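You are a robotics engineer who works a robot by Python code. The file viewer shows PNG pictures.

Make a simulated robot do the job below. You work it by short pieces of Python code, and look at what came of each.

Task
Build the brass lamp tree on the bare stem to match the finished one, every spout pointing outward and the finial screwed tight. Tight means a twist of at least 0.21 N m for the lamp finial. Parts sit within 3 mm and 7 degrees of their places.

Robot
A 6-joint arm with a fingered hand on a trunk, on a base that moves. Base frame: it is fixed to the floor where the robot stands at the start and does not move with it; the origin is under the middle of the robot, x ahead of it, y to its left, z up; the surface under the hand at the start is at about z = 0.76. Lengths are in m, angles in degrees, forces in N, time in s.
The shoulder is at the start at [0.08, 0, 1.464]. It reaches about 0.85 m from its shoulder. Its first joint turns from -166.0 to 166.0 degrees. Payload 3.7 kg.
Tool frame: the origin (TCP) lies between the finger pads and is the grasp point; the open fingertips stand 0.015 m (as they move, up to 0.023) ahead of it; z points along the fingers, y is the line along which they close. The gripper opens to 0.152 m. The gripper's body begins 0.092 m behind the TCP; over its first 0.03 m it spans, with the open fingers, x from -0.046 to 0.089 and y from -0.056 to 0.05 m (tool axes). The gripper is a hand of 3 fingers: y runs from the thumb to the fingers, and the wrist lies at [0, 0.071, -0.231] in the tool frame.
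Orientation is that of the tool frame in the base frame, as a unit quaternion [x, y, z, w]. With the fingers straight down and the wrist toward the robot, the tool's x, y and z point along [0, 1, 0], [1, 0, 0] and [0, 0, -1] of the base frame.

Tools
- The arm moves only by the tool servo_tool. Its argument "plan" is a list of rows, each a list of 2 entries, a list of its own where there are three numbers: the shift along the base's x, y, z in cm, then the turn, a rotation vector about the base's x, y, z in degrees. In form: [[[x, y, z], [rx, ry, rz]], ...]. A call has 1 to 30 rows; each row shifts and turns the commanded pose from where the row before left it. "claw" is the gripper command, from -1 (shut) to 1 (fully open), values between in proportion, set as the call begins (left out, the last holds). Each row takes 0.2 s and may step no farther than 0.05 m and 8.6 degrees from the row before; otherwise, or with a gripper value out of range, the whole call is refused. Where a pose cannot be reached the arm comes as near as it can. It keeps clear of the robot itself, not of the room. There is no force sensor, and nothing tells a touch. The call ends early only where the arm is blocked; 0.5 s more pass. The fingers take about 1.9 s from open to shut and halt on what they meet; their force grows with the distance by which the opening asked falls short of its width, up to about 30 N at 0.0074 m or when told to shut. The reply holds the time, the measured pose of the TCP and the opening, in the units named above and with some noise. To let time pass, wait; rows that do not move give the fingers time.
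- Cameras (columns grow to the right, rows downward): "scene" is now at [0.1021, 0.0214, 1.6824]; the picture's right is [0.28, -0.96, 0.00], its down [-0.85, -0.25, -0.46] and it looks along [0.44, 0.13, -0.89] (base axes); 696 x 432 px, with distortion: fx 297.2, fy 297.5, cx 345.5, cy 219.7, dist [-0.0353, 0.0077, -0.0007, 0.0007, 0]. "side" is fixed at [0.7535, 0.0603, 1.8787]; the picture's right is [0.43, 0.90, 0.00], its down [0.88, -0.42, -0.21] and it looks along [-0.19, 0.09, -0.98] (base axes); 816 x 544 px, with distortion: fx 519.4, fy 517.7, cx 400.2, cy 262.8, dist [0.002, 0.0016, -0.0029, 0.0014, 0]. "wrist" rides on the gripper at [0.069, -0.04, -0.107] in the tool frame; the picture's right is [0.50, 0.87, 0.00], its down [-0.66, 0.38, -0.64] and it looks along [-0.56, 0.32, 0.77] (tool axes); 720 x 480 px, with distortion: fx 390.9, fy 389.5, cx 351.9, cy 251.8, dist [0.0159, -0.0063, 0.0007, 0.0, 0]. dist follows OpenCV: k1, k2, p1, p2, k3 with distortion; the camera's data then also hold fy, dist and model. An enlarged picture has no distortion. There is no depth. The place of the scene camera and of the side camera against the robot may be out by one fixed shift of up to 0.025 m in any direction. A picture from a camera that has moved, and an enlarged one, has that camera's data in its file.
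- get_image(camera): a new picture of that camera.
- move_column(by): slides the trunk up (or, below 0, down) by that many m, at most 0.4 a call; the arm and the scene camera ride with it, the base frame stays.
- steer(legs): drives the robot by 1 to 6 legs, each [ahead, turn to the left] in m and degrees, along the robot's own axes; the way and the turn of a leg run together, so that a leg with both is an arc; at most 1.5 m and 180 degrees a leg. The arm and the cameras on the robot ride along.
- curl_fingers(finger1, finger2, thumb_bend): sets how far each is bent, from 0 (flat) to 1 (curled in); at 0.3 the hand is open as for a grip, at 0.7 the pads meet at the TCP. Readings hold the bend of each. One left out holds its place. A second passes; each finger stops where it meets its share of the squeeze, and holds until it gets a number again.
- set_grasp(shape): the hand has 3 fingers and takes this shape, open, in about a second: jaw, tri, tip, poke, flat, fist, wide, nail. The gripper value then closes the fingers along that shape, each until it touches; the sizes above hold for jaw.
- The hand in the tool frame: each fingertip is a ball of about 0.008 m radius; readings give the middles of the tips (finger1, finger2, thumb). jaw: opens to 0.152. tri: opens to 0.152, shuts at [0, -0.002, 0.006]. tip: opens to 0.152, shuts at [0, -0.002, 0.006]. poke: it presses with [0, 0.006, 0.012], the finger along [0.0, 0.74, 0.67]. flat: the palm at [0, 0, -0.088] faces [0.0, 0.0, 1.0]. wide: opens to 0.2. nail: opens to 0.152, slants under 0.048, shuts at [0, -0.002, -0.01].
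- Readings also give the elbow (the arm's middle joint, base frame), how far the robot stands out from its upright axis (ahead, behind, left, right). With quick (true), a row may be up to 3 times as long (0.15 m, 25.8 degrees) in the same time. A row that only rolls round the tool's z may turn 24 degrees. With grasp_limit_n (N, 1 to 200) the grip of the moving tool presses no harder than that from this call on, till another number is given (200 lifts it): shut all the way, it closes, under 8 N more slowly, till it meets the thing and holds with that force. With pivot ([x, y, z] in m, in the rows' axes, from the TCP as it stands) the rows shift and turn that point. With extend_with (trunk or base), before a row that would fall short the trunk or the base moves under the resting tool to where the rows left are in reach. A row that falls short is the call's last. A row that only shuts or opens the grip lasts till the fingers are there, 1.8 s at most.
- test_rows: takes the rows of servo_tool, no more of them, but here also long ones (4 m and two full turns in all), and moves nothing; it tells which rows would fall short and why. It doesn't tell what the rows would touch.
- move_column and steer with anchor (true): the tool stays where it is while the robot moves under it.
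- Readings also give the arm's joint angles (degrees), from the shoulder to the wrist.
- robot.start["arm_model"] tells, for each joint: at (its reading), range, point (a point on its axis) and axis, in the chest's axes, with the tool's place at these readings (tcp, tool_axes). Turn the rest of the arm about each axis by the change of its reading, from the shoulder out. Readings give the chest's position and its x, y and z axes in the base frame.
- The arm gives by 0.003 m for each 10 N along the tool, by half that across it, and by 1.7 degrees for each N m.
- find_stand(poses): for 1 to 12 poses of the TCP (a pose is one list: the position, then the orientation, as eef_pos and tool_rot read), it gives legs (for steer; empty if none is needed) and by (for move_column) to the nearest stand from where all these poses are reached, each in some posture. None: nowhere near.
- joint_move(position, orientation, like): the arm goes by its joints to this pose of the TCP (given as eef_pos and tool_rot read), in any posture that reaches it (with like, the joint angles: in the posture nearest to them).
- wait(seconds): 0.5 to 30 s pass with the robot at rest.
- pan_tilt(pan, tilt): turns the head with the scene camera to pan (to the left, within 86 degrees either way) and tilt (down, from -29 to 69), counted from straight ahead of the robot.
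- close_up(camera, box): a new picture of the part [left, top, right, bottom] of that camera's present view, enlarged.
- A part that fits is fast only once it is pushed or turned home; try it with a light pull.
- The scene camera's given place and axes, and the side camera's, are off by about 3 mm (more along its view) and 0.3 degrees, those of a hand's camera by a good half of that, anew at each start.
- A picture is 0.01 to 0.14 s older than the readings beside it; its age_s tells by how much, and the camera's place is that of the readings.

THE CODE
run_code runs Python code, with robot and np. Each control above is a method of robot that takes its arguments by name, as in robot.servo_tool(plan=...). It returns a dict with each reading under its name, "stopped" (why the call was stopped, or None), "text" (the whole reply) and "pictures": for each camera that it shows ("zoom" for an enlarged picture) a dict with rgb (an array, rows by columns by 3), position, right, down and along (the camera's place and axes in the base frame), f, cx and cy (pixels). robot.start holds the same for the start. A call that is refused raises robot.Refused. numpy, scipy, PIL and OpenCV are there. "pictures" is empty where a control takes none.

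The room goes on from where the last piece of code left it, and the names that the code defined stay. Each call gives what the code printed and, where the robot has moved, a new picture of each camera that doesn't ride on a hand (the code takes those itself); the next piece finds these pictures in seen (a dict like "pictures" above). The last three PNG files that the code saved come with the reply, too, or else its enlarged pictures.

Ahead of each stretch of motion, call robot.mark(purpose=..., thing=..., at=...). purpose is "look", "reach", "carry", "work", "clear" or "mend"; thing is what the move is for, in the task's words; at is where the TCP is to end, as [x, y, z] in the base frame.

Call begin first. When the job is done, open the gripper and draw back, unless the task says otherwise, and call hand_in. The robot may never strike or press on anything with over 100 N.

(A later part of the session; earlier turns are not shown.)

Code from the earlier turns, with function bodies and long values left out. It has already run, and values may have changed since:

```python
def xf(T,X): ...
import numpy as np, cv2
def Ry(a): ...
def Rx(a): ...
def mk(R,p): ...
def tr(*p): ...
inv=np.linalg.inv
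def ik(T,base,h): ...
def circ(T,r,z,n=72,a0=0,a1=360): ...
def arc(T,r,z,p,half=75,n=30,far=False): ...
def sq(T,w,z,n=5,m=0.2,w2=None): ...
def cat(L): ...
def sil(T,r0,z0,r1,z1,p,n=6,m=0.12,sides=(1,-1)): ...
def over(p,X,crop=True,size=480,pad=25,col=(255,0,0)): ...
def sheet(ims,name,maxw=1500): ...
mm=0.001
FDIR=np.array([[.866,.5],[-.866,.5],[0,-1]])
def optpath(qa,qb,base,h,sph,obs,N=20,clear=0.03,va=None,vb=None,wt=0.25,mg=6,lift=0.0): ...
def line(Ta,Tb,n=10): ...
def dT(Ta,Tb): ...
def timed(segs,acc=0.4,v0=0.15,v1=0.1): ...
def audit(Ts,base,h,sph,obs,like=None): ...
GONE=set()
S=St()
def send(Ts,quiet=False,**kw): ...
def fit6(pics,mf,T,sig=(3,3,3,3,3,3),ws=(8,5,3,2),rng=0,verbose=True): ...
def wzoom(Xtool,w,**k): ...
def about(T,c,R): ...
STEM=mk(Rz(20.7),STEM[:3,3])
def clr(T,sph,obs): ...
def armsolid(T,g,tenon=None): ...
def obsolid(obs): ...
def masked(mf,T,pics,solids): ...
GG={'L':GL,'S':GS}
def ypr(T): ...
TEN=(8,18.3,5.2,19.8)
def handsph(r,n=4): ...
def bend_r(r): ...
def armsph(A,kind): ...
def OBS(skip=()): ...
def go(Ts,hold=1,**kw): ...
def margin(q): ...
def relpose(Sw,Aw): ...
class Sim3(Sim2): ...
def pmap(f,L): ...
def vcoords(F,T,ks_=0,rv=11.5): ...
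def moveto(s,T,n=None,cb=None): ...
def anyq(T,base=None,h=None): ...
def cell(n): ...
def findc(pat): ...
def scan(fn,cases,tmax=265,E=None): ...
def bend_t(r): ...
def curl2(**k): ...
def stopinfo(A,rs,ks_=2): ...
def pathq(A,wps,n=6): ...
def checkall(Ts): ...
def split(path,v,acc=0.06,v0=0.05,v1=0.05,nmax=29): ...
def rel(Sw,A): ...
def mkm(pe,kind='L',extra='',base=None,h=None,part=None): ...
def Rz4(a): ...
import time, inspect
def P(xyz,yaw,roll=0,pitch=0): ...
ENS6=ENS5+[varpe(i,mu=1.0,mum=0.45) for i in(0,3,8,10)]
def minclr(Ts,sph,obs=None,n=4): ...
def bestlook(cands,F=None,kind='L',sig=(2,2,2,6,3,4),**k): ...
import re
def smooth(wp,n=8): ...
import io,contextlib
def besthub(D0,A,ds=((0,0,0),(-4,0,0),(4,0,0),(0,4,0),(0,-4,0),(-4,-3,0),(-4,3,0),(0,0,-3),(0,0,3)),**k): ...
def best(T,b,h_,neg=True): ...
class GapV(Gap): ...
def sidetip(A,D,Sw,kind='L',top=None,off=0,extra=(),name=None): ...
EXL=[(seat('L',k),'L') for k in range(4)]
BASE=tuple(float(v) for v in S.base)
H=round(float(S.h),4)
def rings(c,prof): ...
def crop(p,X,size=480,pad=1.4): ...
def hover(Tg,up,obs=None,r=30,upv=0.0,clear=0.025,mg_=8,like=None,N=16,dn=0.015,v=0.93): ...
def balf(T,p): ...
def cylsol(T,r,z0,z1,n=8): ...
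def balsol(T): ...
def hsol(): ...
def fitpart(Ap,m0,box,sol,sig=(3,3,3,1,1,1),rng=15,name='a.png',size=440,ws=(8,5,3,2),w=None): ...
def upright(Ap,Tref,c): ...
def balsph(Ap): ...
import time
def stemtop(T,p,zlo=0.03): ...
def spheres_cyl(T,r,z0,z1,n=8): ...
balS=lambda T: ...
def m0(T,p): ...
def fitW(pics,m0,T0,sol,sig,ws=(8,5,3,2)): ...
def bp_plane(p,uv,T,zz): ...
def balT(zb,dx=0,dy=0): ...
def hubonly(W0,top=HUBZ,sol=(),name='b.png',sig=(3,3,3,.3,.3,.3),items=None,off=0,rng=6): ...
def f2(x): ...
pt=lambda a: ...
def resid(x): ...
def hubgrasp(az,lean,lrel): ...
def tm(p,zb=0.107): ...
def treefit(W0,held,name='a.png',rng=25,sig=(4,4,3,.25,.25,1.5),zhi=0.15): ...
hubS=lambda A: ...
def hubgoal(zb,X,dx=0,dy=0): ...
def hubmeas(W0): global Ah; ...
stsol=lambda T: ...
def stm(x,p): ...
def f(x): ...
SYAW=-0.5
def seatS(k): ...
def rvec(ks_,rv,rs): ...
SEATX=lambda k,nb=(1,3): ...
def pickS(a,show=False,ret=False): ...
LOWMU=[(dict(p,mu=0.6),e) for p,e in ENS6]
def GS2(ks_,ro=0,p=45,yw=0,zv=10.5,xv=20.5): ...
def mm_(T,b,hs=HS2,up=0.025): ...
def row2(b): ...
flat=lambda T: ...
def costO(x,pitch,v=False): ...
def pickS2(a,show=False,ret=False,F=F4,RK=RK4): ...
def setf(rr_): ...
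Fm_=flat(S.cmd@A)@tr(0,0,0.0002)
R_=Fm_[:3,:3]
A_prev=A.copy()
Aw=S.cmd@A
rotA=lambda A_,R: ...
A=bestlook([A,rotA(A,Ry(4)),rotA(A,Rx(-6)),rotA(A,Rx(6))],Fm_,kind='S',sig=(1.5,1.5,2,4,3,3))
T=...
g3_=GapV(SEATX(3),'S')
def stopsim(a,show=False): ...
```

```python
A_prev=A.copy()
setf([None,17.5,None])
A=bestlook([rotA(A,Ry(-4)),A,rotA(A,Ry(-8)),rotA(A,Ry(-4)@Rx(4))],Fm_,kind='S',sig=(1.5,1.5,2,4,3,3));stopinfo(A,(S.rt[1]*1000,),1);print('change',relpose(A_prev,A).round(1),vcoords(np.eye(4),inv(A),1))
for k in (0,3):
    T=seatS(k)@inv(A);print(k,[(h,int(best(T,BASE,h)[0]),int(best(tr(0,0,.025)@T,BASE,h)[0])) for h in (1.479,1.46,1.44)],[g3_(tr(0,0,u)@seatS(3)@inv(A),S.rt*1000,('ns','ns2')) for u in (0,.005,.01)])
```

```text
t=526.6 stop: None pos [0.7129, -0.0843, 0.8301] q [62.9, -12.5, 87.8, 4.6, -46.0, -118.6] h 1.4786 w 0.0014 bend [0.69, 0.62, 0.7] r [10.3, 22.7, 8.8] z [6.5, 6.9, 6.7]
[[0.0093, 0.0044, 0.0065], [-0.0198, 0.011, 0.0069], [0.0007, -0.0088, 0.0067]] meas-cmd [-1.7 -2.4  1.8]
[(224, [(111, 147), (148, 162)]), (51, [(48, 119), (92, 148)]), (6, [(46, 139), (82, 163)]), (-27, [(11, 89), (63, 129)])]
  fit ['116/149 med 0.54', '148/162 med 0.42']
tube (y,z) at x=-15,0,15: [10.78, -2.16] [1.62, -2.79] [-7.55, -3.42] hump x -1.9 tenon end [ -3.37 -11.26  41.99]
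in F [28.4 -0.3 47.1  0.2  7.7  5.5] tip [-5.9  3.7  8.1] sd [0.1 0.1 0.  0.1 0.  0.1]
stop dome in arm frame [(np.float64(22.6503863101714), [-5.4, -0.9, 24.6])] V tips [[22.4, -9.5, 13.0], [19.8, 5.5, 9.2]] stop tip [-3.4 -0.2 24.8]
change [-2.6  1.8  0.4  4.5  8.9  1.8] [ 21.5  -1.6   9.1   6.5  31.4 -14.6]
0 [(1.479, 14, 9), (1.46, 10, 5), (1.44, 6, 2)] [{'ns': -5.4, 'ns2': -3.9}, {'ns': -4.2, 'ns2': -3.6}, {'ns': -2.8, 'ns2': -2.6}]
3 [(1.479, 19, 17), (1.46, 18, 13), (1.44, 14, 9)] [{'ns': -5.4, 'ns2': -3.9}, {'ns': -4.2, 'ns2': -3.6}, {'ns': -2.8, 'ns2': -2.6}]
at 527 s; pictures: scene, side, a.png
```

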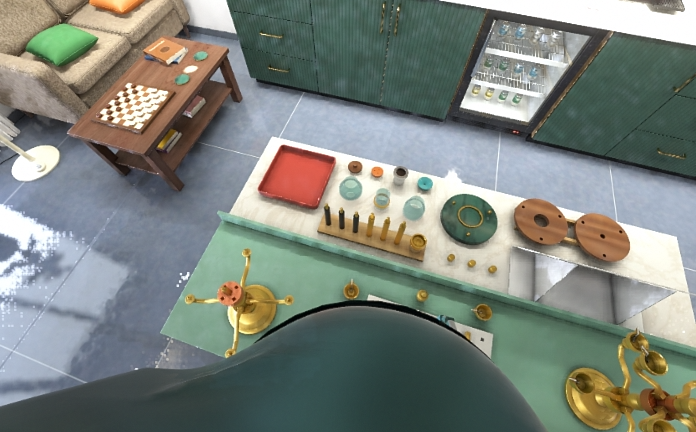

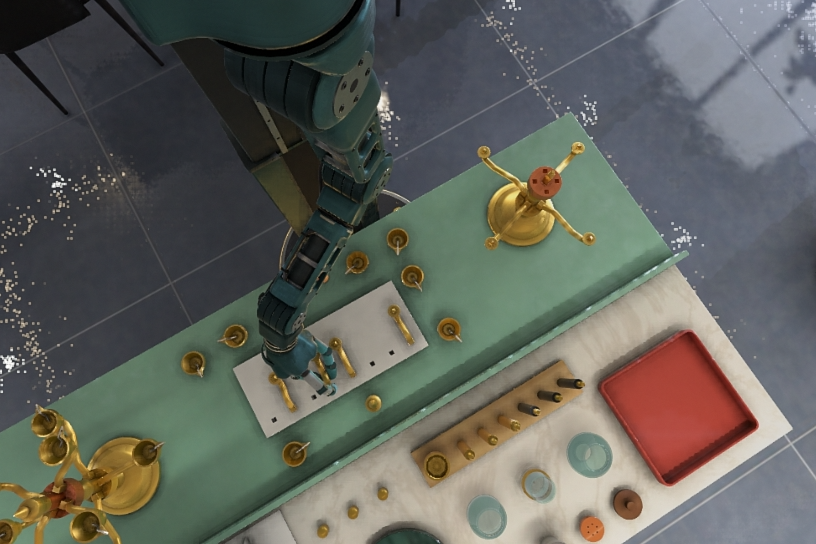

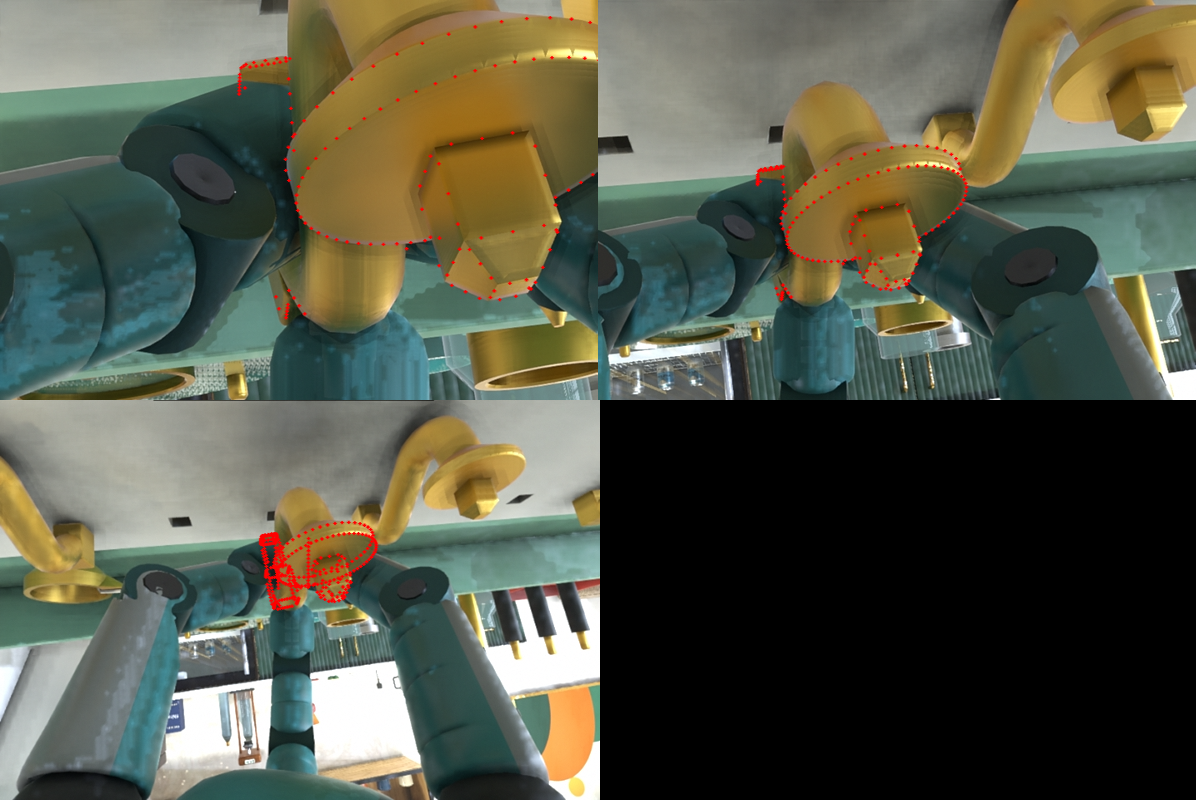

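```python
print([(l['bend'],np.round(np.hypot(*np.array(l['fingertips'])[:,:2].T)*1000,1).tolist()) for l in S.log[-6:]],bend_t(18.5),bend_r(8))
def stopsim(a,show=False):
    pe,(rs,rv),nz=a;p,e=pe;m=mkm(pe,'S','');Aw_=S.cmd@A@tr(nz*0.5*mm,nz*0.3*mm,0.0008)
    s=Sim3(m,anyq(S.cmd),[10.3,22.7,8.8],Aw=Aw_).setup(e['cfg']);s.Tc=S.cmd;s.F=S.cmd@A;s.curl([10,22.5,8.8],0.5,8);A0=inv(s.tool())@s.bT('part');r0=(s.tips()[:,:2]*FDIR).sum(1)
    s.curl([8.0,rs,rv],0.8,8);A1=inv(s.tool())@s.bT('part');r1=(s.tips()[:,:2]*FDIR).sum(1);d=relpose(A0,A1)
    for v in ([0.03,0.02,0.0],[-0.03,0.02,0.01],[0,-0.04,0.0]): moveto(s,tr(v)@s.Tc,2)
    s.step(0.3);d2=relpose(A1,inv(s.tool())@s.bT('part'));ok=np.abs(d[:3]).max()<10
    c0=g3_(seatS(3)@inv(A0),r0,('ns',))['ns'];c1=g3_(seatS(3)@inv(A1),r1,('ns',))['ns']
    return np.r_[ok,ok and np.abs(d2[3:]).max()<3,abs(d[3])<8,c1>0,relpose(A,A0)[[2,4]],r1,d,c0,c1,vcoords(np.eye(4),inv(A1),1)[4]]
for E in (ENS6,LOWMU): scan(stopsim,[(18.5,7.2),(17,7.2),(15,7.2)],E=E);print()
```

```text
[([0.67, 0.59, 0.7], [13.2, 29.1, 10.5]), ([0.68, 0.59, 0.71], [12.2, 29.1, 6.7]), ([0.68, 0.59, 0.71], [12.2, 29.1, 5.5]), ([0.7, 0.63, 0.7], [7.6, 21.9, 7.6]), ([0.69, 0.62, 0.7], [10.2, 21.9, 7.0]), ([0.69, 0.62, 0.7], [10.3, 22.7, 8.8])] 0.6526315789473685 0.7
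(18.5, 7.2) ok [12, 11, 11, 5] med [-0.7, -0.8, 8.9, 18.7, 8.1, 1.5, 1.1, -1.2, 5.3, -4.8, 2.1, -5.0, -0.0, 38.4]
(17, 7.2) ok [12, 11, 9, 12] med [-0.7, -0.8, 9.2, 17.9, 8.2, 2.1, 1.2, -1.6, 6.1, -5.4, 2.4, -5.0, 0.4, 39.8]
(15, 7.2) ok [12, 11, 6, 12] med [-0.7, -0.8, 9.2, 17.5, 8.2, 2.8, 1.5, -2.2, 7.7, -7.0, 2.7, -5.0, 1.2, 41.8]

(18.5, 7.2) ok [12, 11, 12, 6] med [-0.9, -0.1, 8.9, 18.8, 8.1, 1.8, 0.2, -1.2, 3.3, -5.9, 2.2, -5.4, -0.1, 39.2]
(17, 7.2) ok [12, 11, 12, 10] med [-0.9, -0.1, 9.0, 17.8, 8.2, 2.4, 0.3, -1.6, 3.8, -6.6, 2.5, -5.4, 0.6, 40.3]
(15, 7.2) ok [12, 11, 11, 12] med [-0.9, -0.1, 9.1, 17.0, 8.3, 3.4, 0.5, -2.3, 4.8, -8.7, 2.7, -5.4, 1.6, 42.4]
at 527 s; pictures: none, as the robot has not moved
```

```python
A_prev=A.copy()
curl2(finger1=0.70,finger2=bend_t(17.5),thumb_bend=0.708)
A=bestlook([rotA(A,Ry(-6)),A,rotA(A,Ry(-12)),rotA(A,Ry(-9)@Rx(-4)),rotA(A,Ry(-6)@Rx(5))],Fm_,kind='S',sig=(2,2,2,4,4,4));stopinfo(A,(S.rt[1]*1000,),1);print('change',relpose(A_prev,A).round(1),vcoords(np.eye(4),inv(A),1))
def seatinfo(ks=(0,3)):
    for k in ks:
        T=seatS(k)@inv(A);print(k,[(h,int(best(T,BASE,h)[0]),int(best(tr(0,0,.025)@T,BASE,h)[0])) for h in (1.479,1.46,1.44,1.40,1.36)])
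    print([g3_(tr(0,0,u)@seatS(3)@inv(A),S.rt*1000,('ns','ns2')) for u in (0,.005,.01)])
seatinfo()
```

```text
t=527.5 stop: None pos [0.7128, -0.0843, 0.83] q [62.9, -12.5, 87.8, 4.6, -46.0, -118.6] h 1.4786 w 0.0003 bend [0.69, 0.63, 0.68] r [8.9, 22.3, 9.7] z [6.1, 7.7, 5.3]
[[0.008, 0.004, 0.0061], [-0.0191, 0.0115, 0.0077], [0.0, -0.0097, 0.0053]] meas-cmd [-1.8 -2.4  1.7]
[(230, [(105, 147), (162, 173)]), (230, [(105, 147), (162, 173)]), (229, [(105, 148), (162, 173)]), (229, [(105, 148), (162, 173)]), (229, [(105, 148), (162, 173)])]
  fit ['110/146 med 0.46', '156/173 med 0.29']
tube (y,z) at x=-15,0,15: [12.13, -0.31] [2.51, -3.07] [-7.11, -5.82] hump x -2.6 tenon end [ -1.34 -14.6   40.35]
in F [27.5 -1.1 49.   0.7  1.5  9.9] tip [-2.5  6.   7. ] sd [0.1 0.  0.  0.1 0.  0. ]
stop dome in arm frame [(np.float64(22.294842452908252), [-3.9, 0.6, 26.0])] V tips [[21.5, -8.5, 13.0], [20.0, 6.7, 8.7]] stop tip [-2.2  0.2 25.6]
change [ 1.5  0.6 -1.   4.3 -6.1  1.3] [ 20.9  -2.    8.1   7.2  38.2 -18.2]
0 [(1.479, 12, 12), (1.46, 13, 7), (1.44, 8, 3), (1.4, 0, -3), (1.36, -6, -10)]
3 [(1.479, 19, 15), (1.46, 17, 12), (1.44, 13, 8), (1.4, 5, 1), (1.36, -1, -6)]
[{'ns': -2.2, 'ns2': 0.9}, {'ns': -1.8, 'ns2': 1.0}, {'ns': -0.9, 'ns2': 1.3}]
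at 528 s; pictures: scene, side, a.png
```

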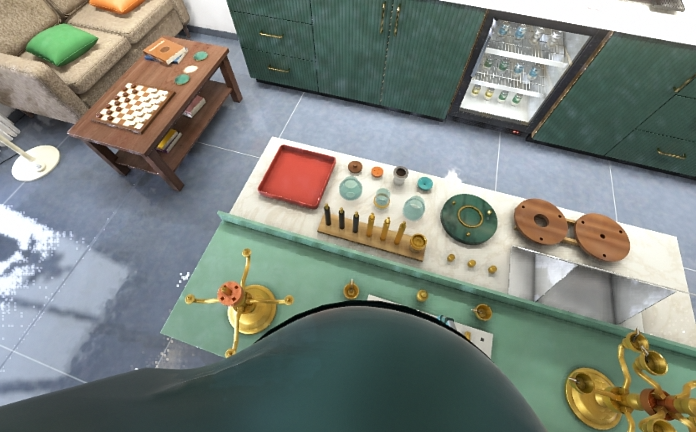

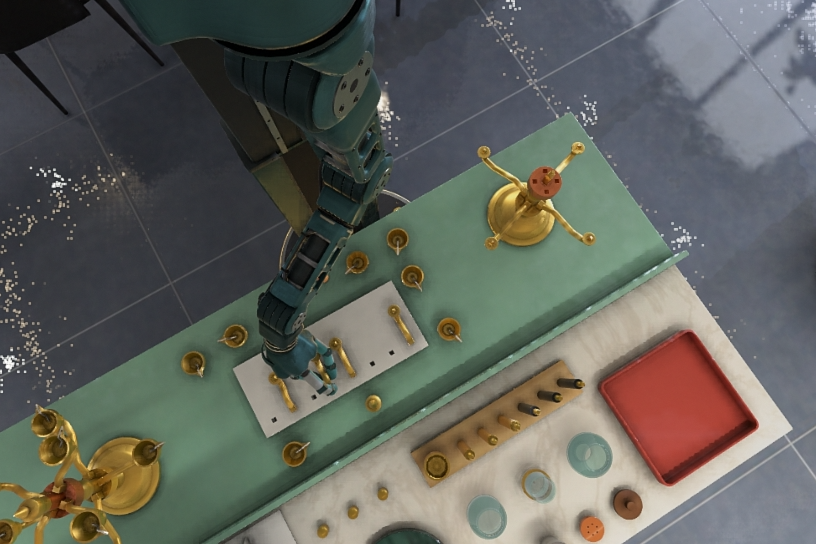

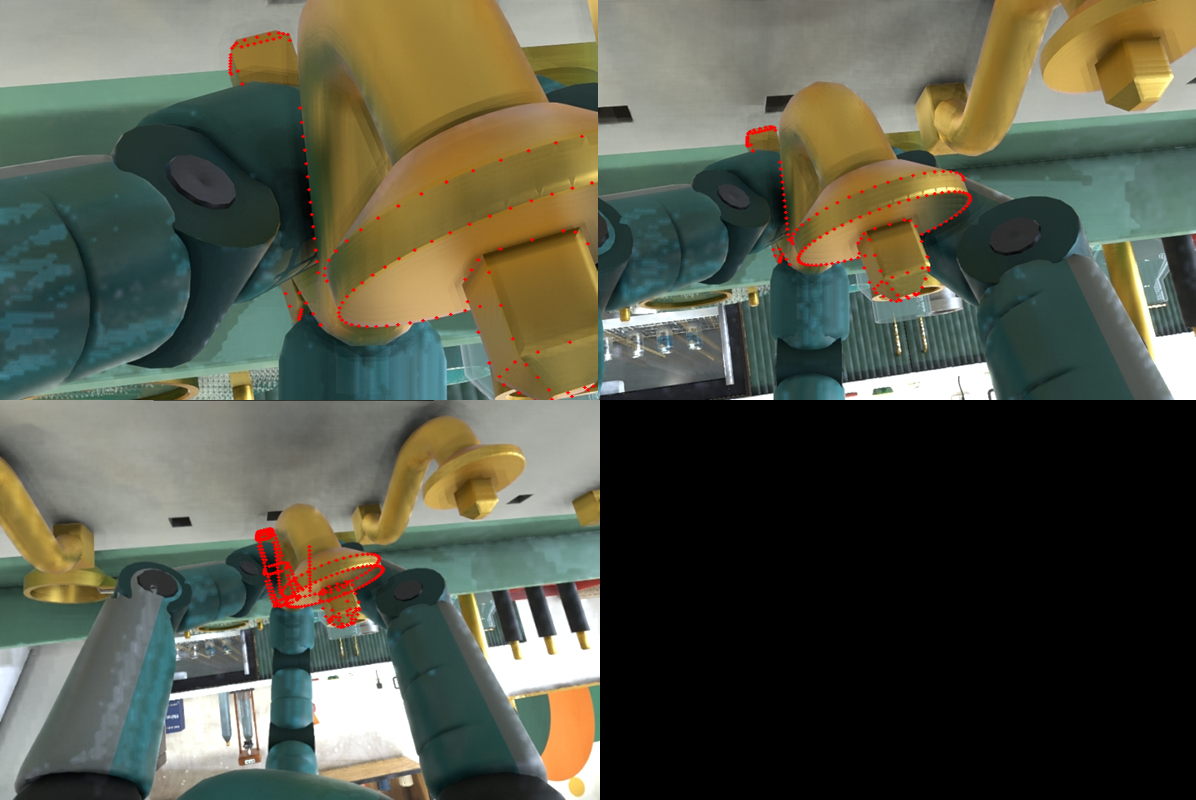

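```python
GONE.add('a4')
Aw=S.cmd@A;y0,p0_,r0_=ypr(Aw);y0%=360;print(y0,p0_,r0_)
DS=tr(0.0,0.0,0.0)
def carryplan(k,A,yaw_end,roll_c,pit_c=0,opts=None,verbose=6):
    Aw=S.cmd@A;y0=ypr(Aw)[0];y0=yaw_end+((y0-yaw_end+180)%360-180) if opts is None or 'turn' not in opts else yaw_end-opts['turn'];Sk=seatS(k);res=[]
    end=Sk@tr(0.006,0,0.0183+0.008);rad=Sk[:3,0]
    for x1 in (0.66,0.70,0.74):
      for z1 in (0.90,0.96):
        for f1,f2 in ((0.3,0.75),(0.15,0.55),(0.5,0.9)):
          for side in (-0.05,-0.025,0.0,0.025,0.05):
            pre=xf(Sk,[0.022,side,0.045])[0];mid=np.array([(x1+pre[0])/2+0.02,0.32,0.99])
            wps=[P(Aw[:3,3]+[0.0,0.008,0.04],y0+(yaw_end-y0)*0.02,roll_c,pit_c),P([x1,0.13,z1],y0+(yaw_end-y0)*f1,roll_c,pit_c),P(mid,y0+(yaw_end-y0)*f2,roll_c,pit_c),P(pre,yaw_end-np.sign(yaw_end-y0)*3,roll_c*0.5,pit_c),end]
            Q=pathq(A,wps,5)
            if Q is None or np.abs(np.diff(Q,axis=0)).max()>45: continue
            res.append((round(min(margin(q) for q in Q)),round(np.abs(Q[:,4]).min()),round(np.abs(np.diff(Q,axis=0)).sum()),(x1,z1,f1,f2,side),wps))
    res.sort(key=lambda a:-min(a[0],10)-min(a[1],20)*0.3+a[2]/200);sph=np.r_[handsph(0.02),armsph(A,'S')];ob=OBS();out=[]
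    for r_ in res[:40]:
        path=[a@inv(A) for a in smooth([S.cmd@A]+r_[4],6)];c=minclr(path[5:-4],sph,ob,2)
        if c[0]>8: out.append(r_+(c,))
        if len(out)>=verbose: break
    for o in out: print(o[:4],o[5])
    return out
out=carryplan(0,A,ypr(seatS(0))[0],8);print(len(out))
```

```text
184.4 1.5 9.9
(-16, 46, 767, (0.74, 0.9, 0.5, 0.9, -0.05)) (48.1, 'a3t0', 0.0)
(-16, 46, 770, (0.74, 0.9, 0.5, 0.9, -0.025)) (48.0, 'a3t0', 0.0)
(-17, 46, 782, (0.74, 0.9, 0.5, 0.9, 0.0)) (32.5, 'hubC', 21.0)
(-17, 46, 799, (0.74, 0.9, 0.5, 0.9, 0.025)) (11.4, 'stem', 21.0)
(-20, 46, 780, (0.74, 0.9, 0.3, 0.75, -0.05)) (54.9, 'a3t0', 0.0)
(-21, 46, 786, (0.74, 0.9, 0.3, 0.75, -0.025)) (42.7, 'stud', 19.0)
6
at 528 s; pictures: none, as the robot has not moved
```

```python
Q=pathq(A,out[0][4],5);print(np.c_[Q.round(0),[round(margin(q)) for q in Q]])
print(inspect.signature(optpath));c_=cell(findc('def optpath')[-1]);i=c_.index('def optpath');print(c_[i:i+2200])
```

```text
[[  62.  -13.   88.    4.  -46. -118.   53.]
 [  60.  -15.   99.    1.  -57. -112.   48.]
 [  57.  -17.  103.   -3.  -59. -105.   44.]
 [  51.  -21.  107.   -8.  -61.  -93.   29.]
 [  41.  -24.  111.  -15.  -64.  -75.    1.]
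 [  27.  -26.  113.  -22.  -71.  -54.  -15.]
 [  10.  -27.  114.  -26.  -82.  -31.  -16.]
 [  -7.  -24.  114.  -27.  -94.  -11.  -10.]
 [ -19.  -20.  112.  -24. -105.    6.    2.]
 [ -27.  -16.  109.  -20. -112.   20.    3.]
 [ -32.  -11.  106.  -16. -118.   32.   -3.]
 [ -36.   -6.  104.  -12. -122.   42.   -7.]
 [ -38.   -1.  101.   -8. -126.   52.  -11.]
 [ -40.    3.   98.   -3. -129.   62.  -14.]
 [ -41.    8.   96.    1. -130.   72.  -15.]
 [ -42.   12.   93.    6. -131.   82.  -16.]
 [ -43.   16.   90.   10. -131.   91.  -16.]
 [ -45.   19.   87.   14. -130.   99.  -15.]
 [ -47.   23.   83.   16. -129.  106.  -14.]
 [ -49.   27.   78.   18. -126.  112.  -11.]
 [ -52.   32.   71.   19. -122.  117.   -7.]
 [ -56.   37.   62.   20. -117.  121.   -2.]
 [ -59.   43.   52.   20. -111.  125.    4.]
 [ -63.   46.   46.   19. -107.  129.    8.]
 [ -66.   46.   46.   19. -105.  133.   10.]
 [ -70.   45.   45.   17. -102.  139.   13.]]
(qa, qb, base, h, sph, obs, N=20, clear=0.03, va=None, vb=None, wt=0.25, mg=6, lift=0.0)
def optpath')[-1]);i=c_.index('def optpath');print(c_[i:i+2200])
at 528 s; pictures: none, as the robot has not moved
```

```python
def carryopt(A,end,turn,roll0,pre=None,kind='S',iters=22,pop=44,mgn=8,rollr=(-6,6),pitr=(-16,3),seed=0,lift=0.035,rr=0.02,clrm=22):
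    """waypoints for a carried part: pose end, total turn of its yaw"""
    Aw=S.cmd@A;y1=ypr(end)[0];y0=y1-turn;p0=Aw[:3,3];p1=end[:3,3];rg=np.random.default_rng(seed)
    sph=np.r_[handsph(rr),armsph(A,kind)];ob=[o for o in OBS()];
    pre=end@tr(0.012,0,0.014) if pre is None else pre;w0=P(p0+[0,0,lift],y0+turn*0.02,roll0,0)
    fr=np.array([0.3,0.58,0.84]);base=np.array([w0[:3,3]+(pre[:3,3]-w0[:3,3])*u for u in fr])
    def wp(x):
        x=x.reshape(3,6);return [w0]+[P(base[i]+x[i,:3]*0.05+[0,0,0.02],y0+turn*fr[i]+x[i,3]*25,np.clip(roll0*(1-0.5*(i==2))+x[i,4]*5,roll0+rollr[0],roll0+rollr[1]),np.clip(x[i,5]*8-3,*pitr)) for i in range(3)]+[pre,end]
    def cost(x,v=False):
        w=wp(x);path=[a@inv(A) for a in smooth([Aw]+w,4)];q=S.q;Q=[];pen=0
        for T in path:
            s_,D_=ik(T,BASE,H)
            if not len(s_): return 1e4+D_
            q=min(s_,key=lambda a:np.abs(a-q).sum());Q.append(q);pen+=max(0,mgn-min(margin(q),(0.604-D_)*1000))**2+0.3*max(0,18-abs(q[4]))**2
        Q=np.array(Q);dq=np.abs(np.diff(Q,axis=0));c=np.array([clr(T,sph,ob)[0] for T in path[4:-7]]);L=np.linalg.norm(np.diff([T[:3,3] for T in path],axis=0),axis=1).sum()
        if v: print('margin',round(min(margin(q) for q in Q)),'q5',Q[:,4].min().round(),Q[:,4].max().round(),'clr',c.min(),'len',round(L,3),'dq',dq.sum().round(),dq.max().round())
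        return pen*0.3+(np.maximum(0,clrm-c)**2).sum()*0.05+dq.sum()/40+L*12+0.1*(x**2).sum()+(np.maximum(0,dq-35)).sum()
    mu=np.zeros(18);sg=np.ones(18);bx=None;bc=1e9
    for it in range(iters):
        X=mu+sg*rg.normal(size=(pop,18));X[0]=mu;C=np.array(pmap(cost,X));i=np.argsort(C)[:pop//5]
        if C[i[0]]<bc: bc=C[i[0]];bx=X[i[0]]
        sg=0.6*sg+0.4*np.sqrt(((X[i]-mu)**2).mean(0));mu=X[i].mean(0)
    cost(bx,True);w=wp(bx);print(round(bc,1),[(a[:3,3].round(3).tolist(),ypr(a).tolist()) for a in w[1:4]]);return w
t0=time.time();end=seatS(0)@tr(0.004,0,0.0183+0.007)@mk(Rx(2),[0,0,0]);wps=carryopt(A,end,ypr(end)[0]-y0,9);print(time.time()-t0)
```

```text
margin 9 q5 -106.0 -46.0 clr 22.7 len 0.718 dq 653.0 20.0
27.6 [([0.783, 0.092, 0.819], [161.6, -11.2, 3.0]), ([0.698, 0.236, 0.864], [49.1, -5.5, 4.3]), ([0.619, 0.411, 0.935], [62.8, -8.9, 3.0])]
54.211766719818115
at 528 s; pictures: none, as the robot has not moved
```

```python
def carrycheck(A,wps,v=0.36,kind='S',rr=0.02):
    path=[a@inv(A) for a in smooth([S.cmd@A]+wps,12)];L=split(path,v);Ts=[L[0][0]]+[T for l in L for T in l[1:]]
    sph=np.r_[handsph(rr),armsph(A,kind)];ob=OBS();print([len(l) for l in L]);S.Q=audit(Ts,BASE,H,sph,ob,S.q)
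    print([(i,float(clr(T,sph,ob)[0]),clr(T,sph,ob)[1]) for i,T in enumerate(Ts) if i%3==0 or i>len(Ts)-4]);print(checkall(Ts));return L,Ts
L,Ts=carrycheck(A,wps);print(np.array([np.r_[(T@A)[:3,3]*1000,ypr(T@A)] for T in Ts[::4]]).round(0))
```

```text
[28, 30, 28]
rows 83 margin 9 q4min 44 q2min -16 maxdq 9 tilt 41 zmax 1.024 {'hubC': '-2@74', 'rack': '6@0', 'stem': '9@83', 'a3p': '11@0', 'stud': '11@83'}
[(0, 5.8, 'rack'), (3, 26.5, 'rack'), (6, 30.6, 'a3b'), (9, 21.3, 'fin'), (12, 27.7, 'rack'), (15, 28.5, 'a0b'), (18, 28.0, 'a0t0'), (21, 28.8, 'a0t0'), (24, 33.0, 'rack'), (27, 32.7, 'rack'), (30, 32.8, 'rack'), (33, 29.6, 'c3'), (36, 25.1, 'c3'), (39, 22.8, 'c3'), (42, 23.2, 'c3'), (45, 26.2, 'c3'), (48, 29.7, 'sp3'), (51, 34.2, 'c3'), (54, 37.9, 'c3'), (57, 40.3, 'c3'), (60, 45.5, 'c3'), (63, 44.7, 'L3d'), (66, 30.3, 'L3d'), (69, 19.5, 'L3d'), (72, -0.6, 'hubC'), (75, -1.3, 'hubC'), (78, -0.8, 'hubC'), (81, 14.6, 'hubC'), (82, 9.3, 'hubC'), (83, 4.3, 'hubC')]
test: every row is in reach
every row is in reach
[[ 735.  -82.  811. -176.    2.   10.]
 [ 735.  -82.  843. -178.    0.    9.]
 [ 752.  -31.  836.  175.   -5.    6.]
 [ 772.   36.  825.  170.   -9.    4.]
 [ 783.   97.  819.  160.  -11.    3.]
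 [ 780.  121.  820.  148.  -11.    4.]
 [ 776.  133.  822.  137.  -10.    4.]
 [ 773.  138.  823.  132.  -10.    5.]
 [ 770.  144.  825.  125.  -10.    5.]
 [ 764.  153.  828.  113.   -9.    5.]
 [ 756.  162.  832.  100.   -8.    6.]
 [ 748.  171.  836.   88.   -7.    6.]
 [ 739.  181.  840.   76.   -6.    5.]
 [ 728.  192.  846.   65.   -6.    5.]
 [ 721.  200.  850.   59.   -5.    5.]
 [ 712.  213.  855.   53.   -5.    5.]
 [ 682.  268.  874.   51.   -6.    4.]
 [ 655.  329.  896.   56.   -8.    4.]
 [ 629.  389.  922.   61.   -9.    3.]
 [ 607.  443.  962.   64.   -6.    3.]
 [ 586.  483. 1006.   65.   -0.    2.]]
at 528 s; pictures: scene, side
```

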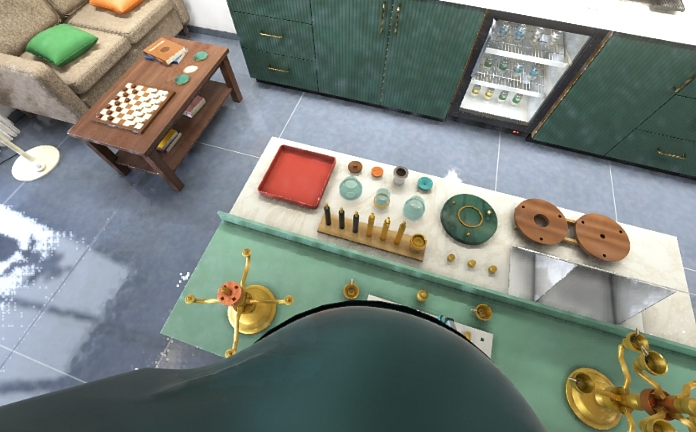

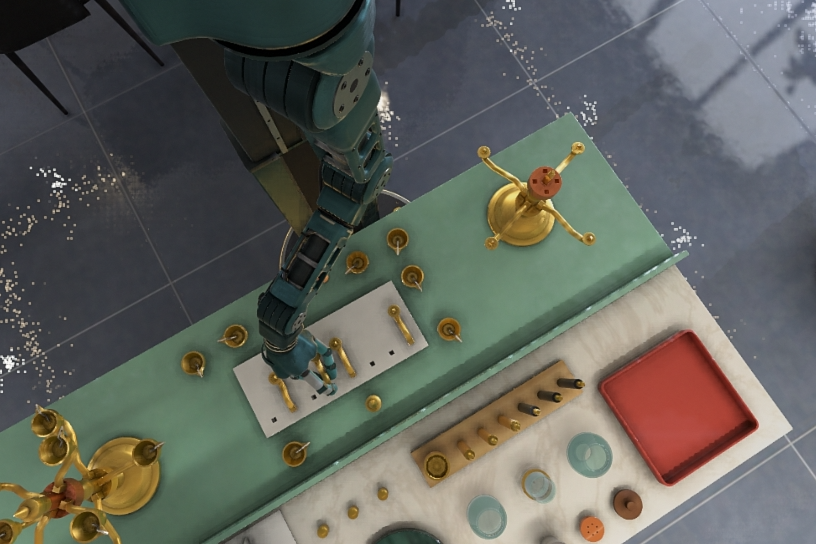

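```python
def carryopt(A,end,turn,roll0,pre=None,kind='S',iters=24,pop=44,mgn=8,rollr=(-6,6),pitr=(-16,3),seed=0,lift=0.035,rr=0.02,clrm=22,init=None):
    Aw=S.cmd@A;y1=ypr(end)[0];y0=y1-turn;p0=Aw[:3,3];rg=np.random.default_rng(seed)
    sph=np.r_[handsph(rr),armsph(A,kind)];ob=[o for o in OBS() if o[0][:3] not in ('ref','bac','eas')]
    pre=end@tr(0.008,0,0.012) if pre is None else pre;w0=P(p0+[0,0,lift],y0+turn*0.02,roll0,0)
    fr=np.array([0.3,0.58,0.88]);base=np.array([w0[:3,3]+(pre[:3,3]-w0[:3,3])*u for u in fr]);base[:,2]+=[0.02,0.02,0.03]
    def wp(x):
        x=x.reshape(3,6);u=np.sort(np.clip(fr+x[:,3]*0.2,0.02,1.0)) if abs(turn)>60 else fr+x[:,3]*25/turn
        return [w0]+[P(base[i]+x[i,:3]*0.05,y0+turn*u[i],np.clip(roll0*(1-0.5*(i==2))+x[i,4]*5,roll0+rollr[0],roll0+rollr[1]),np.clip(x[i,5]*8-3,*pitr)) for i in range(3)]+[pre,end]
    def cost(x,v=False):
        w=wp(x);path=[a@inv(A) for a in smooth([Aw]+w,5)];q=S.q;Q=[];pen=0
        for T in path:
            s_,D_=ik(T,BASE,H)
            if not len(s_): return 1e4+D_
            q=min(s_,key=lambda a:np.abs(a-q).sum());Q.append(q);pen+=max(0,mgn-min(margin(q),(0.604-D_)*1000))**2+0.3*max(0,18-abs(q[4]))**2
        Q=np.array(Q);dq=np.abs(np.diff(Q,axis=0));pp=path[4:-3];c=np.array([clr(T,sph,ob)[0] for T in pp]);L=np.linalg.norm(np.diff([T[:3,3] for T in path],axis=0),axis=1).sum()
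        need=np.minimum(clrm,[6+400*np.linalg.norm((T@A)[:3,3]-end[:3,3]) for T in pp])
        if v: print('margin',round(min(margin(q) for q in Q)),'q5',Q[:,4].min().round(),Q[:,4].max().round(),'clr short',(need-c).max().round(1),'len',round(L,3),'dq',dq.sum().round(),dq.max().round())
        return pen*0.3+(np.maximum(0,need-c)**2).sum()*0.15+dq.sum()/40+L*12+0.1*(x**2).sum()+(np.maximum(0,dq-35)).sum()
    mu=np.zeros(18) if init is None else init;sg=np.ones(18)*(1 if init is None else 0.5);bx=None;bc=1e9
    for it in range(iters):
        X=mu+sg*rg.normal(size=(pop,18));X[0]=mu;C=np.array(pmap(cost,X));i=np.argsort(C)[:pop//5]
        if C[i[0]]<bc: bc=C[i[0]];bx=X[i[0]]
        sg=0.6*sg+0.4*np.sqrt(((X[i]-mu)**2).mean(0));mu=X[i].mean(0)
    cost(bx,True);w=wp(bx);S.bx=bx;print(round(bc,1),[(a[:3,3].round(3).tolist(),ypr(a).tolist()) for a in w[1:4]]);return w
t0=time.time();wps=carryopt(A,end,ypr(end)[0]-y0,9,iters=30);print(time.time()-t0)
L,Ts=carrycheck(A,wps);print(np.array([np.r_[(T@A)[:3,3]*1000,ypr(T@A)] for T in Ts[::6]]).round(0))
```

```text
margin 9 q5 -106.0 -46.0 clr short -0.9 len 0.719 dq 656.0 17.0
27.4 [([0.749, 0.017, 0.845], [132.4, -10.2, 3.3]), ([0.733, 0.19, 0.842], [104.8, -4.0, 3.1]), ([0.665, 0.429, 0.96], [65.2, -7.4, 3.0])]
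80.69506335258484
[23, 23, 23]
rows 66 margin 9 q4min 46 q2min -18 maxdq 9 tilt 41 zmax 1.022 {'hubC': '4@66', 'rack': '6@0', 'stem': '9@66', 'a3p': '11@0', 'stud': '11@66'}
[(0, 5.8, 'rack'), (3, 27.0, 'rack'), (6, 37.6, 'a3t0'), (9, 31.8, 'a3p'), (12, 25.9, 'a3b'), (15, 26.2, 'a3b'), (18, 32.7, 'a3b'), (21, 37.2, 'fin'), (24, 40.5, 'rack'), (27, 40.2, 'rack'), (30, 29.6, 'a0b'), (33, 35.4, 'a0b'), (36, 22.9, 'L3d'), (39, 32.0, 'L3d'), (42, 26.4, 'L3d'), (45, 28.1, 'L3d'), (48, 40.6, 'L0p'), (51, 55.1, 'L0p'), (54, 47.3, 'hubC'), (57, 46.4, 'hubC'), (60, 23.8, 'hubC'), (63, 15.6, 'hubC'), (64, 14.4, 'hubC'), (65, 9.3, 'hubC'), (66, 4.3, 'hubC')]
test: every row is in reach
every row is in reach
[[ 735.  -82.  811. -176.    2.   10.]
 [ 736.  -78.  846.  177.   -2.    8.]
 [ 742.  -49.  846.  159.   -5.    4.]
 [ 748.  -10.  846.  142.   -9.    3.]
 [ 749.   12.  845.  134.  -10.    3.]
 [ 746.   84.  844.  120.   -8.    4.]
 [ 734.  185.  842.  106.   -4.    3.]
 [ 721.  265.  858.   91.   -5.    3.]
 [ 713.  303.  876.   83.   -6.    3.]
 [ 686.  390.  932.   68.   -7.    3.]
 [ 627.  460.  986.   65.   -4.    2.]
 [ 579.  474.  993.   65.    0.    2.]]
at 528 s; pictures: scene, side
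```

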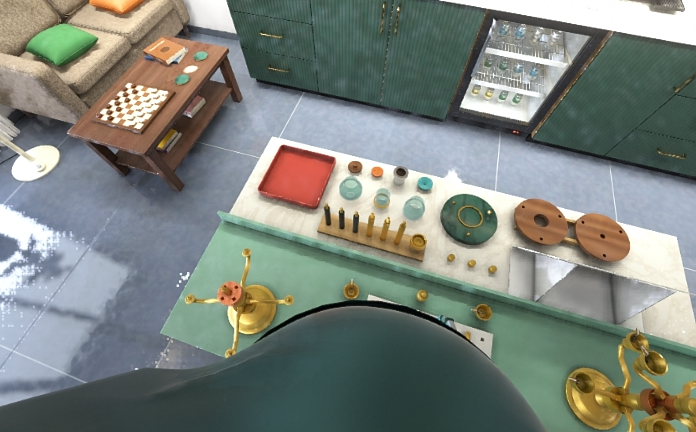

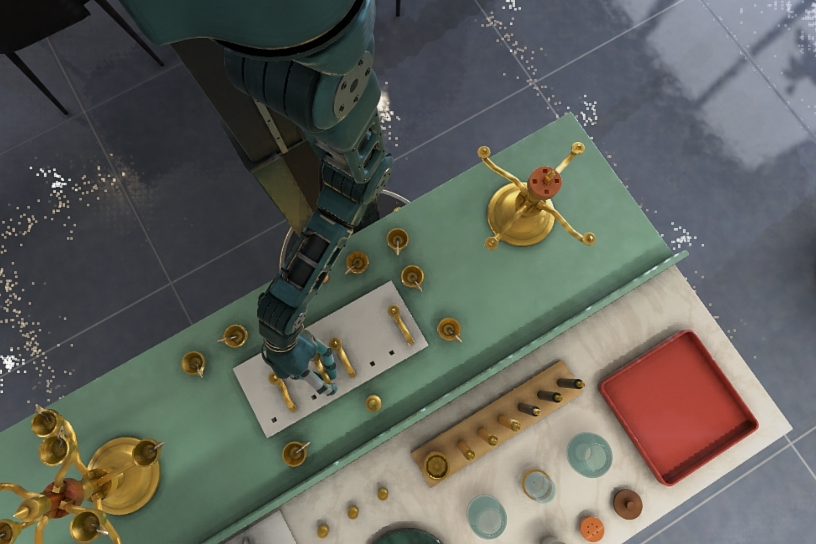

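```python
def relook(F=None,ks_=1,sig=(1.5,1.5,2,4,3,3)):
    global A
    A0=A.copy();b=io.StringIO()
    with contextlib.redirect_stdout(b): A=bestlook([A,rotA(A,Ry(4)),rotA(A,Rx(-5)),rotA(A,Rx(5))],F,kind='S',sig=sig)
    d=relpose(A0,A);print('ok %.2f change'%S.ok,d.round(1),'grip',vcoords(np.eye(4),inv(A),ks_),'r',(S.rt*1000).round(1));return d
def runcarry(L,ks_=1,short=2):
    for i,l in enumerate(L):
        l=list(l);l=l[:len(l)-short] if i==len(L)-1 and short else l
        r=send(l+([l[-1]] if i==len(L)-1 else []))
        if r['stopped']: return False
        d=relook(None,ks_)
        if S.ok<0.6 or np.abs(d[:3]).max()>5 or np.abs(d[3:]).max()>9: print('stop at',i);return False
    return True
okc=runcarry(L)
if okc:
    Sm=seatS(0);X=rel(Sm,A)
    DC=besthub(tr(1.5*mm,1.5*mm,0),A,kind='S',top=0.129,off=45+SYAW,zhi=0.16,extra=EXL)
    Sw=DC@seatS(0);X=rel(Sw,A)
```

```text
t=532.3 stop: None pos [0.7364, 0.0145, 0.8675] q [15.7, -16.4, 104.4, -17.5, -93.1, -21.7] h 1.4786 w 0.0003 bend [0.69, 0.63, 0.68] r [8.9, 22.3, 9.7] z [6.1, 7.7, 5.3]
   meas-cmd mm [-0.7 -2.6  0.7] deg [0.06 0.08 0.03]
ok 0.92 change [-0.2 -0.3 -0.2 -0.6  0.1  0.7] grip [ 21.1  -2.    8.3   6.4  38.  -17.6] r [ 8.9 22.3  9.7]
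t=537.2 stop: None pos [0.7196, 0.2915, 0.8821] q [-46.1, 13.1, 73.6, 8.1, -105.8, 88.9] h 1.4786 w 0.0003 bend [0.69, 0.63, 0.68] r [8.9, 22.3, 9.7] z [6.1, 7.7, 5.3]
   meas-cmd mm [-0.5 -1.2  0.1] deg [-0.18  0.3   0.16]
ok 0.88 change [-0.1 -0.3 -0.1 -0.4  0.1  0.3] grip [ 21.2  -1.9   8.4   6.   37.9 -17.2] r [ 8.9 22.3  9.7]
t=541.6 stop: None pos [0.5897, 0.4953, 1.0214] q [-69.0, 44.1, 48.4, 19.2, -104.3, 138.1] h 1.4786 w 0.0002 bend [0.7, 0.63, 0.68] r [8.9, 20.7, 9.7] z [6.1, 7.7, 5.3]
   meas-cmd mm [-0.3 -2.8  0.4] deg [0.13 0.21 0.15]
ok 0.92 change [ 0.1 -0.2 -0.  -0.3  0.1  0.3] grip [ 21.1  -1.9   8.5   5.7  37.8 -17. ] r [ 8.9 20.7  9.7]
tip [10.49 -1.01 15.22] yaw pitch roll [1.4 0.2 0.7] world pitch roll [0.2 0.7]
[0.86, 0.85, 0.83, 0.58, 0.54, 0.27, 0.24, 0.22, 0.14]
  fit ['84/105 med 0.49', '6/6 med 0.37']
hub shift [3.64 3.55 0.57] [ 0.54 -0.66 -2.42] sd [0.34 0.37 0.26 0.13 0.13 0.22]
tip [ 5.88  1.82 14.3 ] yaw pitch roll [3.8 0.9 1.1] world pitch roll [0.2 0.7]
at 542 s; pictures: scene, side, a.png, b.png
```

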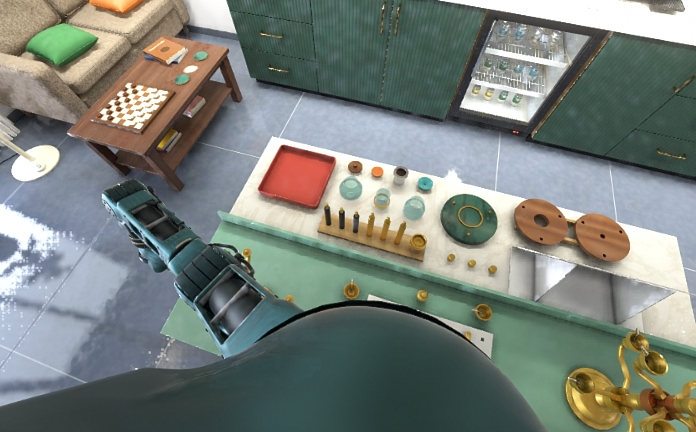

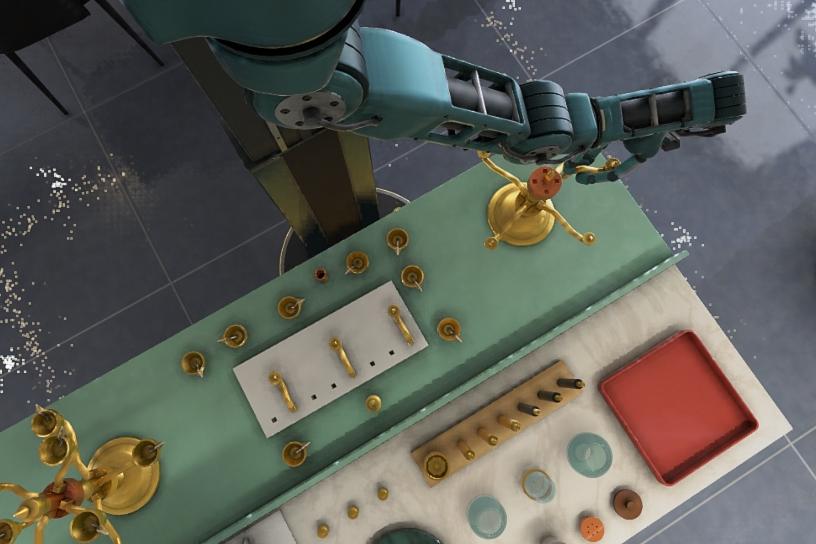

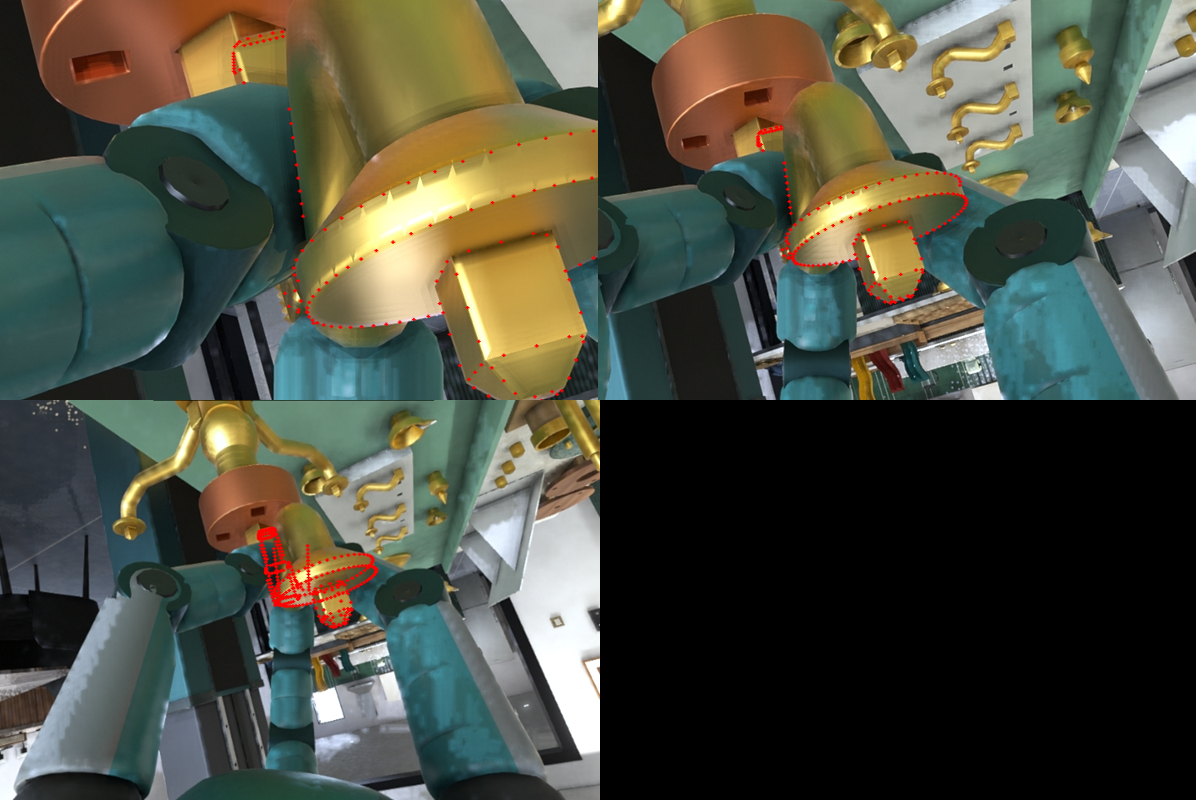

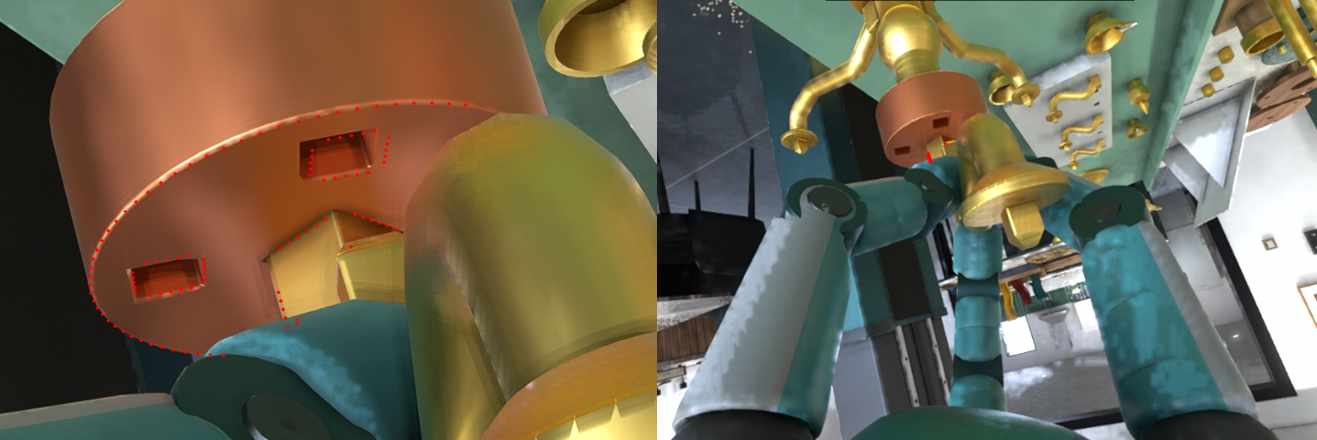

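```python
CT=0.129;EXS=[]
def hubm2(T,p):
    L=[circ(T,29.75*mm,0,100),arc(T,29.9*mm,-0.0215,p,160,50),sil(T,30*mm,-0.002,30*mm,-0.02,p,10)]
    for j in range(4): L.append(sq(T@Rz4(45+90*j)@tr(20.48*mm,0,0),8.5*mm,0,7))
    return cat(L)
def hubfit2(D0,A,name='b.png',starts=None,sig=(4,4,3,.4,.4,2)):
    Ti=inv(S.cmd);w=robot.get_image(camera='wrist')['pictures']['wrist'];H0=STEM@tr(0,0,CT)@Rz4(SYAW);Ht=Ti@D0@H0
    zz=[wzoom(xf(Ht,np.array([[-.03,-.03,0],[.03,.03,0],[-.03,.03,0],[.03,-.03,0],[.03,.03,-.026],[-.03,.03,-.026],[.03,-.03,-.026],[-.03,-.03,-.026]])*0.8),w)]
    res=[]
    for d,yw in (starts or [((0,0,0),0),((0,0,0),2.5),((0,0,0),-2.5),((2.5,0,0),0),((-2.5,0,0),0),((0,2.5,0),0),((0,-2.5,0),0)]):
        T0=Ti@tr(*np.array(d)*mm)@D0@H0@Rz4(yw);b=io.StringIO()
        with contextlib.redirect_stdout(b):
            T1=T0
            for it in range(2):
                so=[hsol(),obsolid([('s','b',T1@tr(0,0,0.02),np.array([.0064,.0064,.02]))])]+([armsolid(A,GG['S'],TEN)] if A is not None else [])+[armsolid(T1@inv(H0)@T_,GG[k_]) for T_,k_ in EXS]
                mf=masked(hubm2,T1,zz,so);T1,sd=fit6(zz,mf,T1,sig=sig,rng=14 if it==0 else 0,ws=(10,6,3,2) if it==0 else (3,2),verbose=it==1)
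        n=re.findall(r'(\d+)/(\d+) med ([\d.]+)',b.getvalue());res.append((int(n[0][0])/int(n[0][1])-0.1*float(n[0][2]),T1,sd,mf,n[0]))
    res.sort(key=lambda a:-a[0]);_,T1,sd,mf,n=res[0];S.okh=res[0][0]
    if name: sheet([over(zz[0],mf(T1,zz[0])[0],crop=False,size=600)],name)
    D1=S.cmd@T1@inv(H0);print([round(r[0],2) for r in res],n,'hub shift',((S.cmd@T1)[:3,3]*1000-H0[:3,3]*1000).round(2),dT(np.eye(4),D1)[1].round(2),'sd',sd.round(2));return D1
DC=hubfit2(tr(3*mm,3.5*mm,0),A);Sw=DC@seatS(0);X=rel(Sw,A)
sidetip(A,DC,Sw,kind='S',top=CT,extra=EXL,name='a.png')
```

```text
[0.85, 0.83, 0.83, 0.81, 0.77, 0.77, 0.76] ('149', '168', '0.32') hub shift [ 2.2   0.15 -1.43] [-0.1   0.08 -0.27] sd [0.08 0.1  0.09 0.12 0.08 0.13]
tip [ 9.4   1.07 16.72] yaw pitch roll [1.7 0.1 0.7] world pitch roll [0.2 0.7]
  fit ['129/162 med 0.58']
  fit ['173/187 med 0.33']
side: tip [ 7.67  0.99 16.72] yaw 1.5 sd [0.04 0.07 0.07]
at 542 s; pictures: b.png, a.png
```

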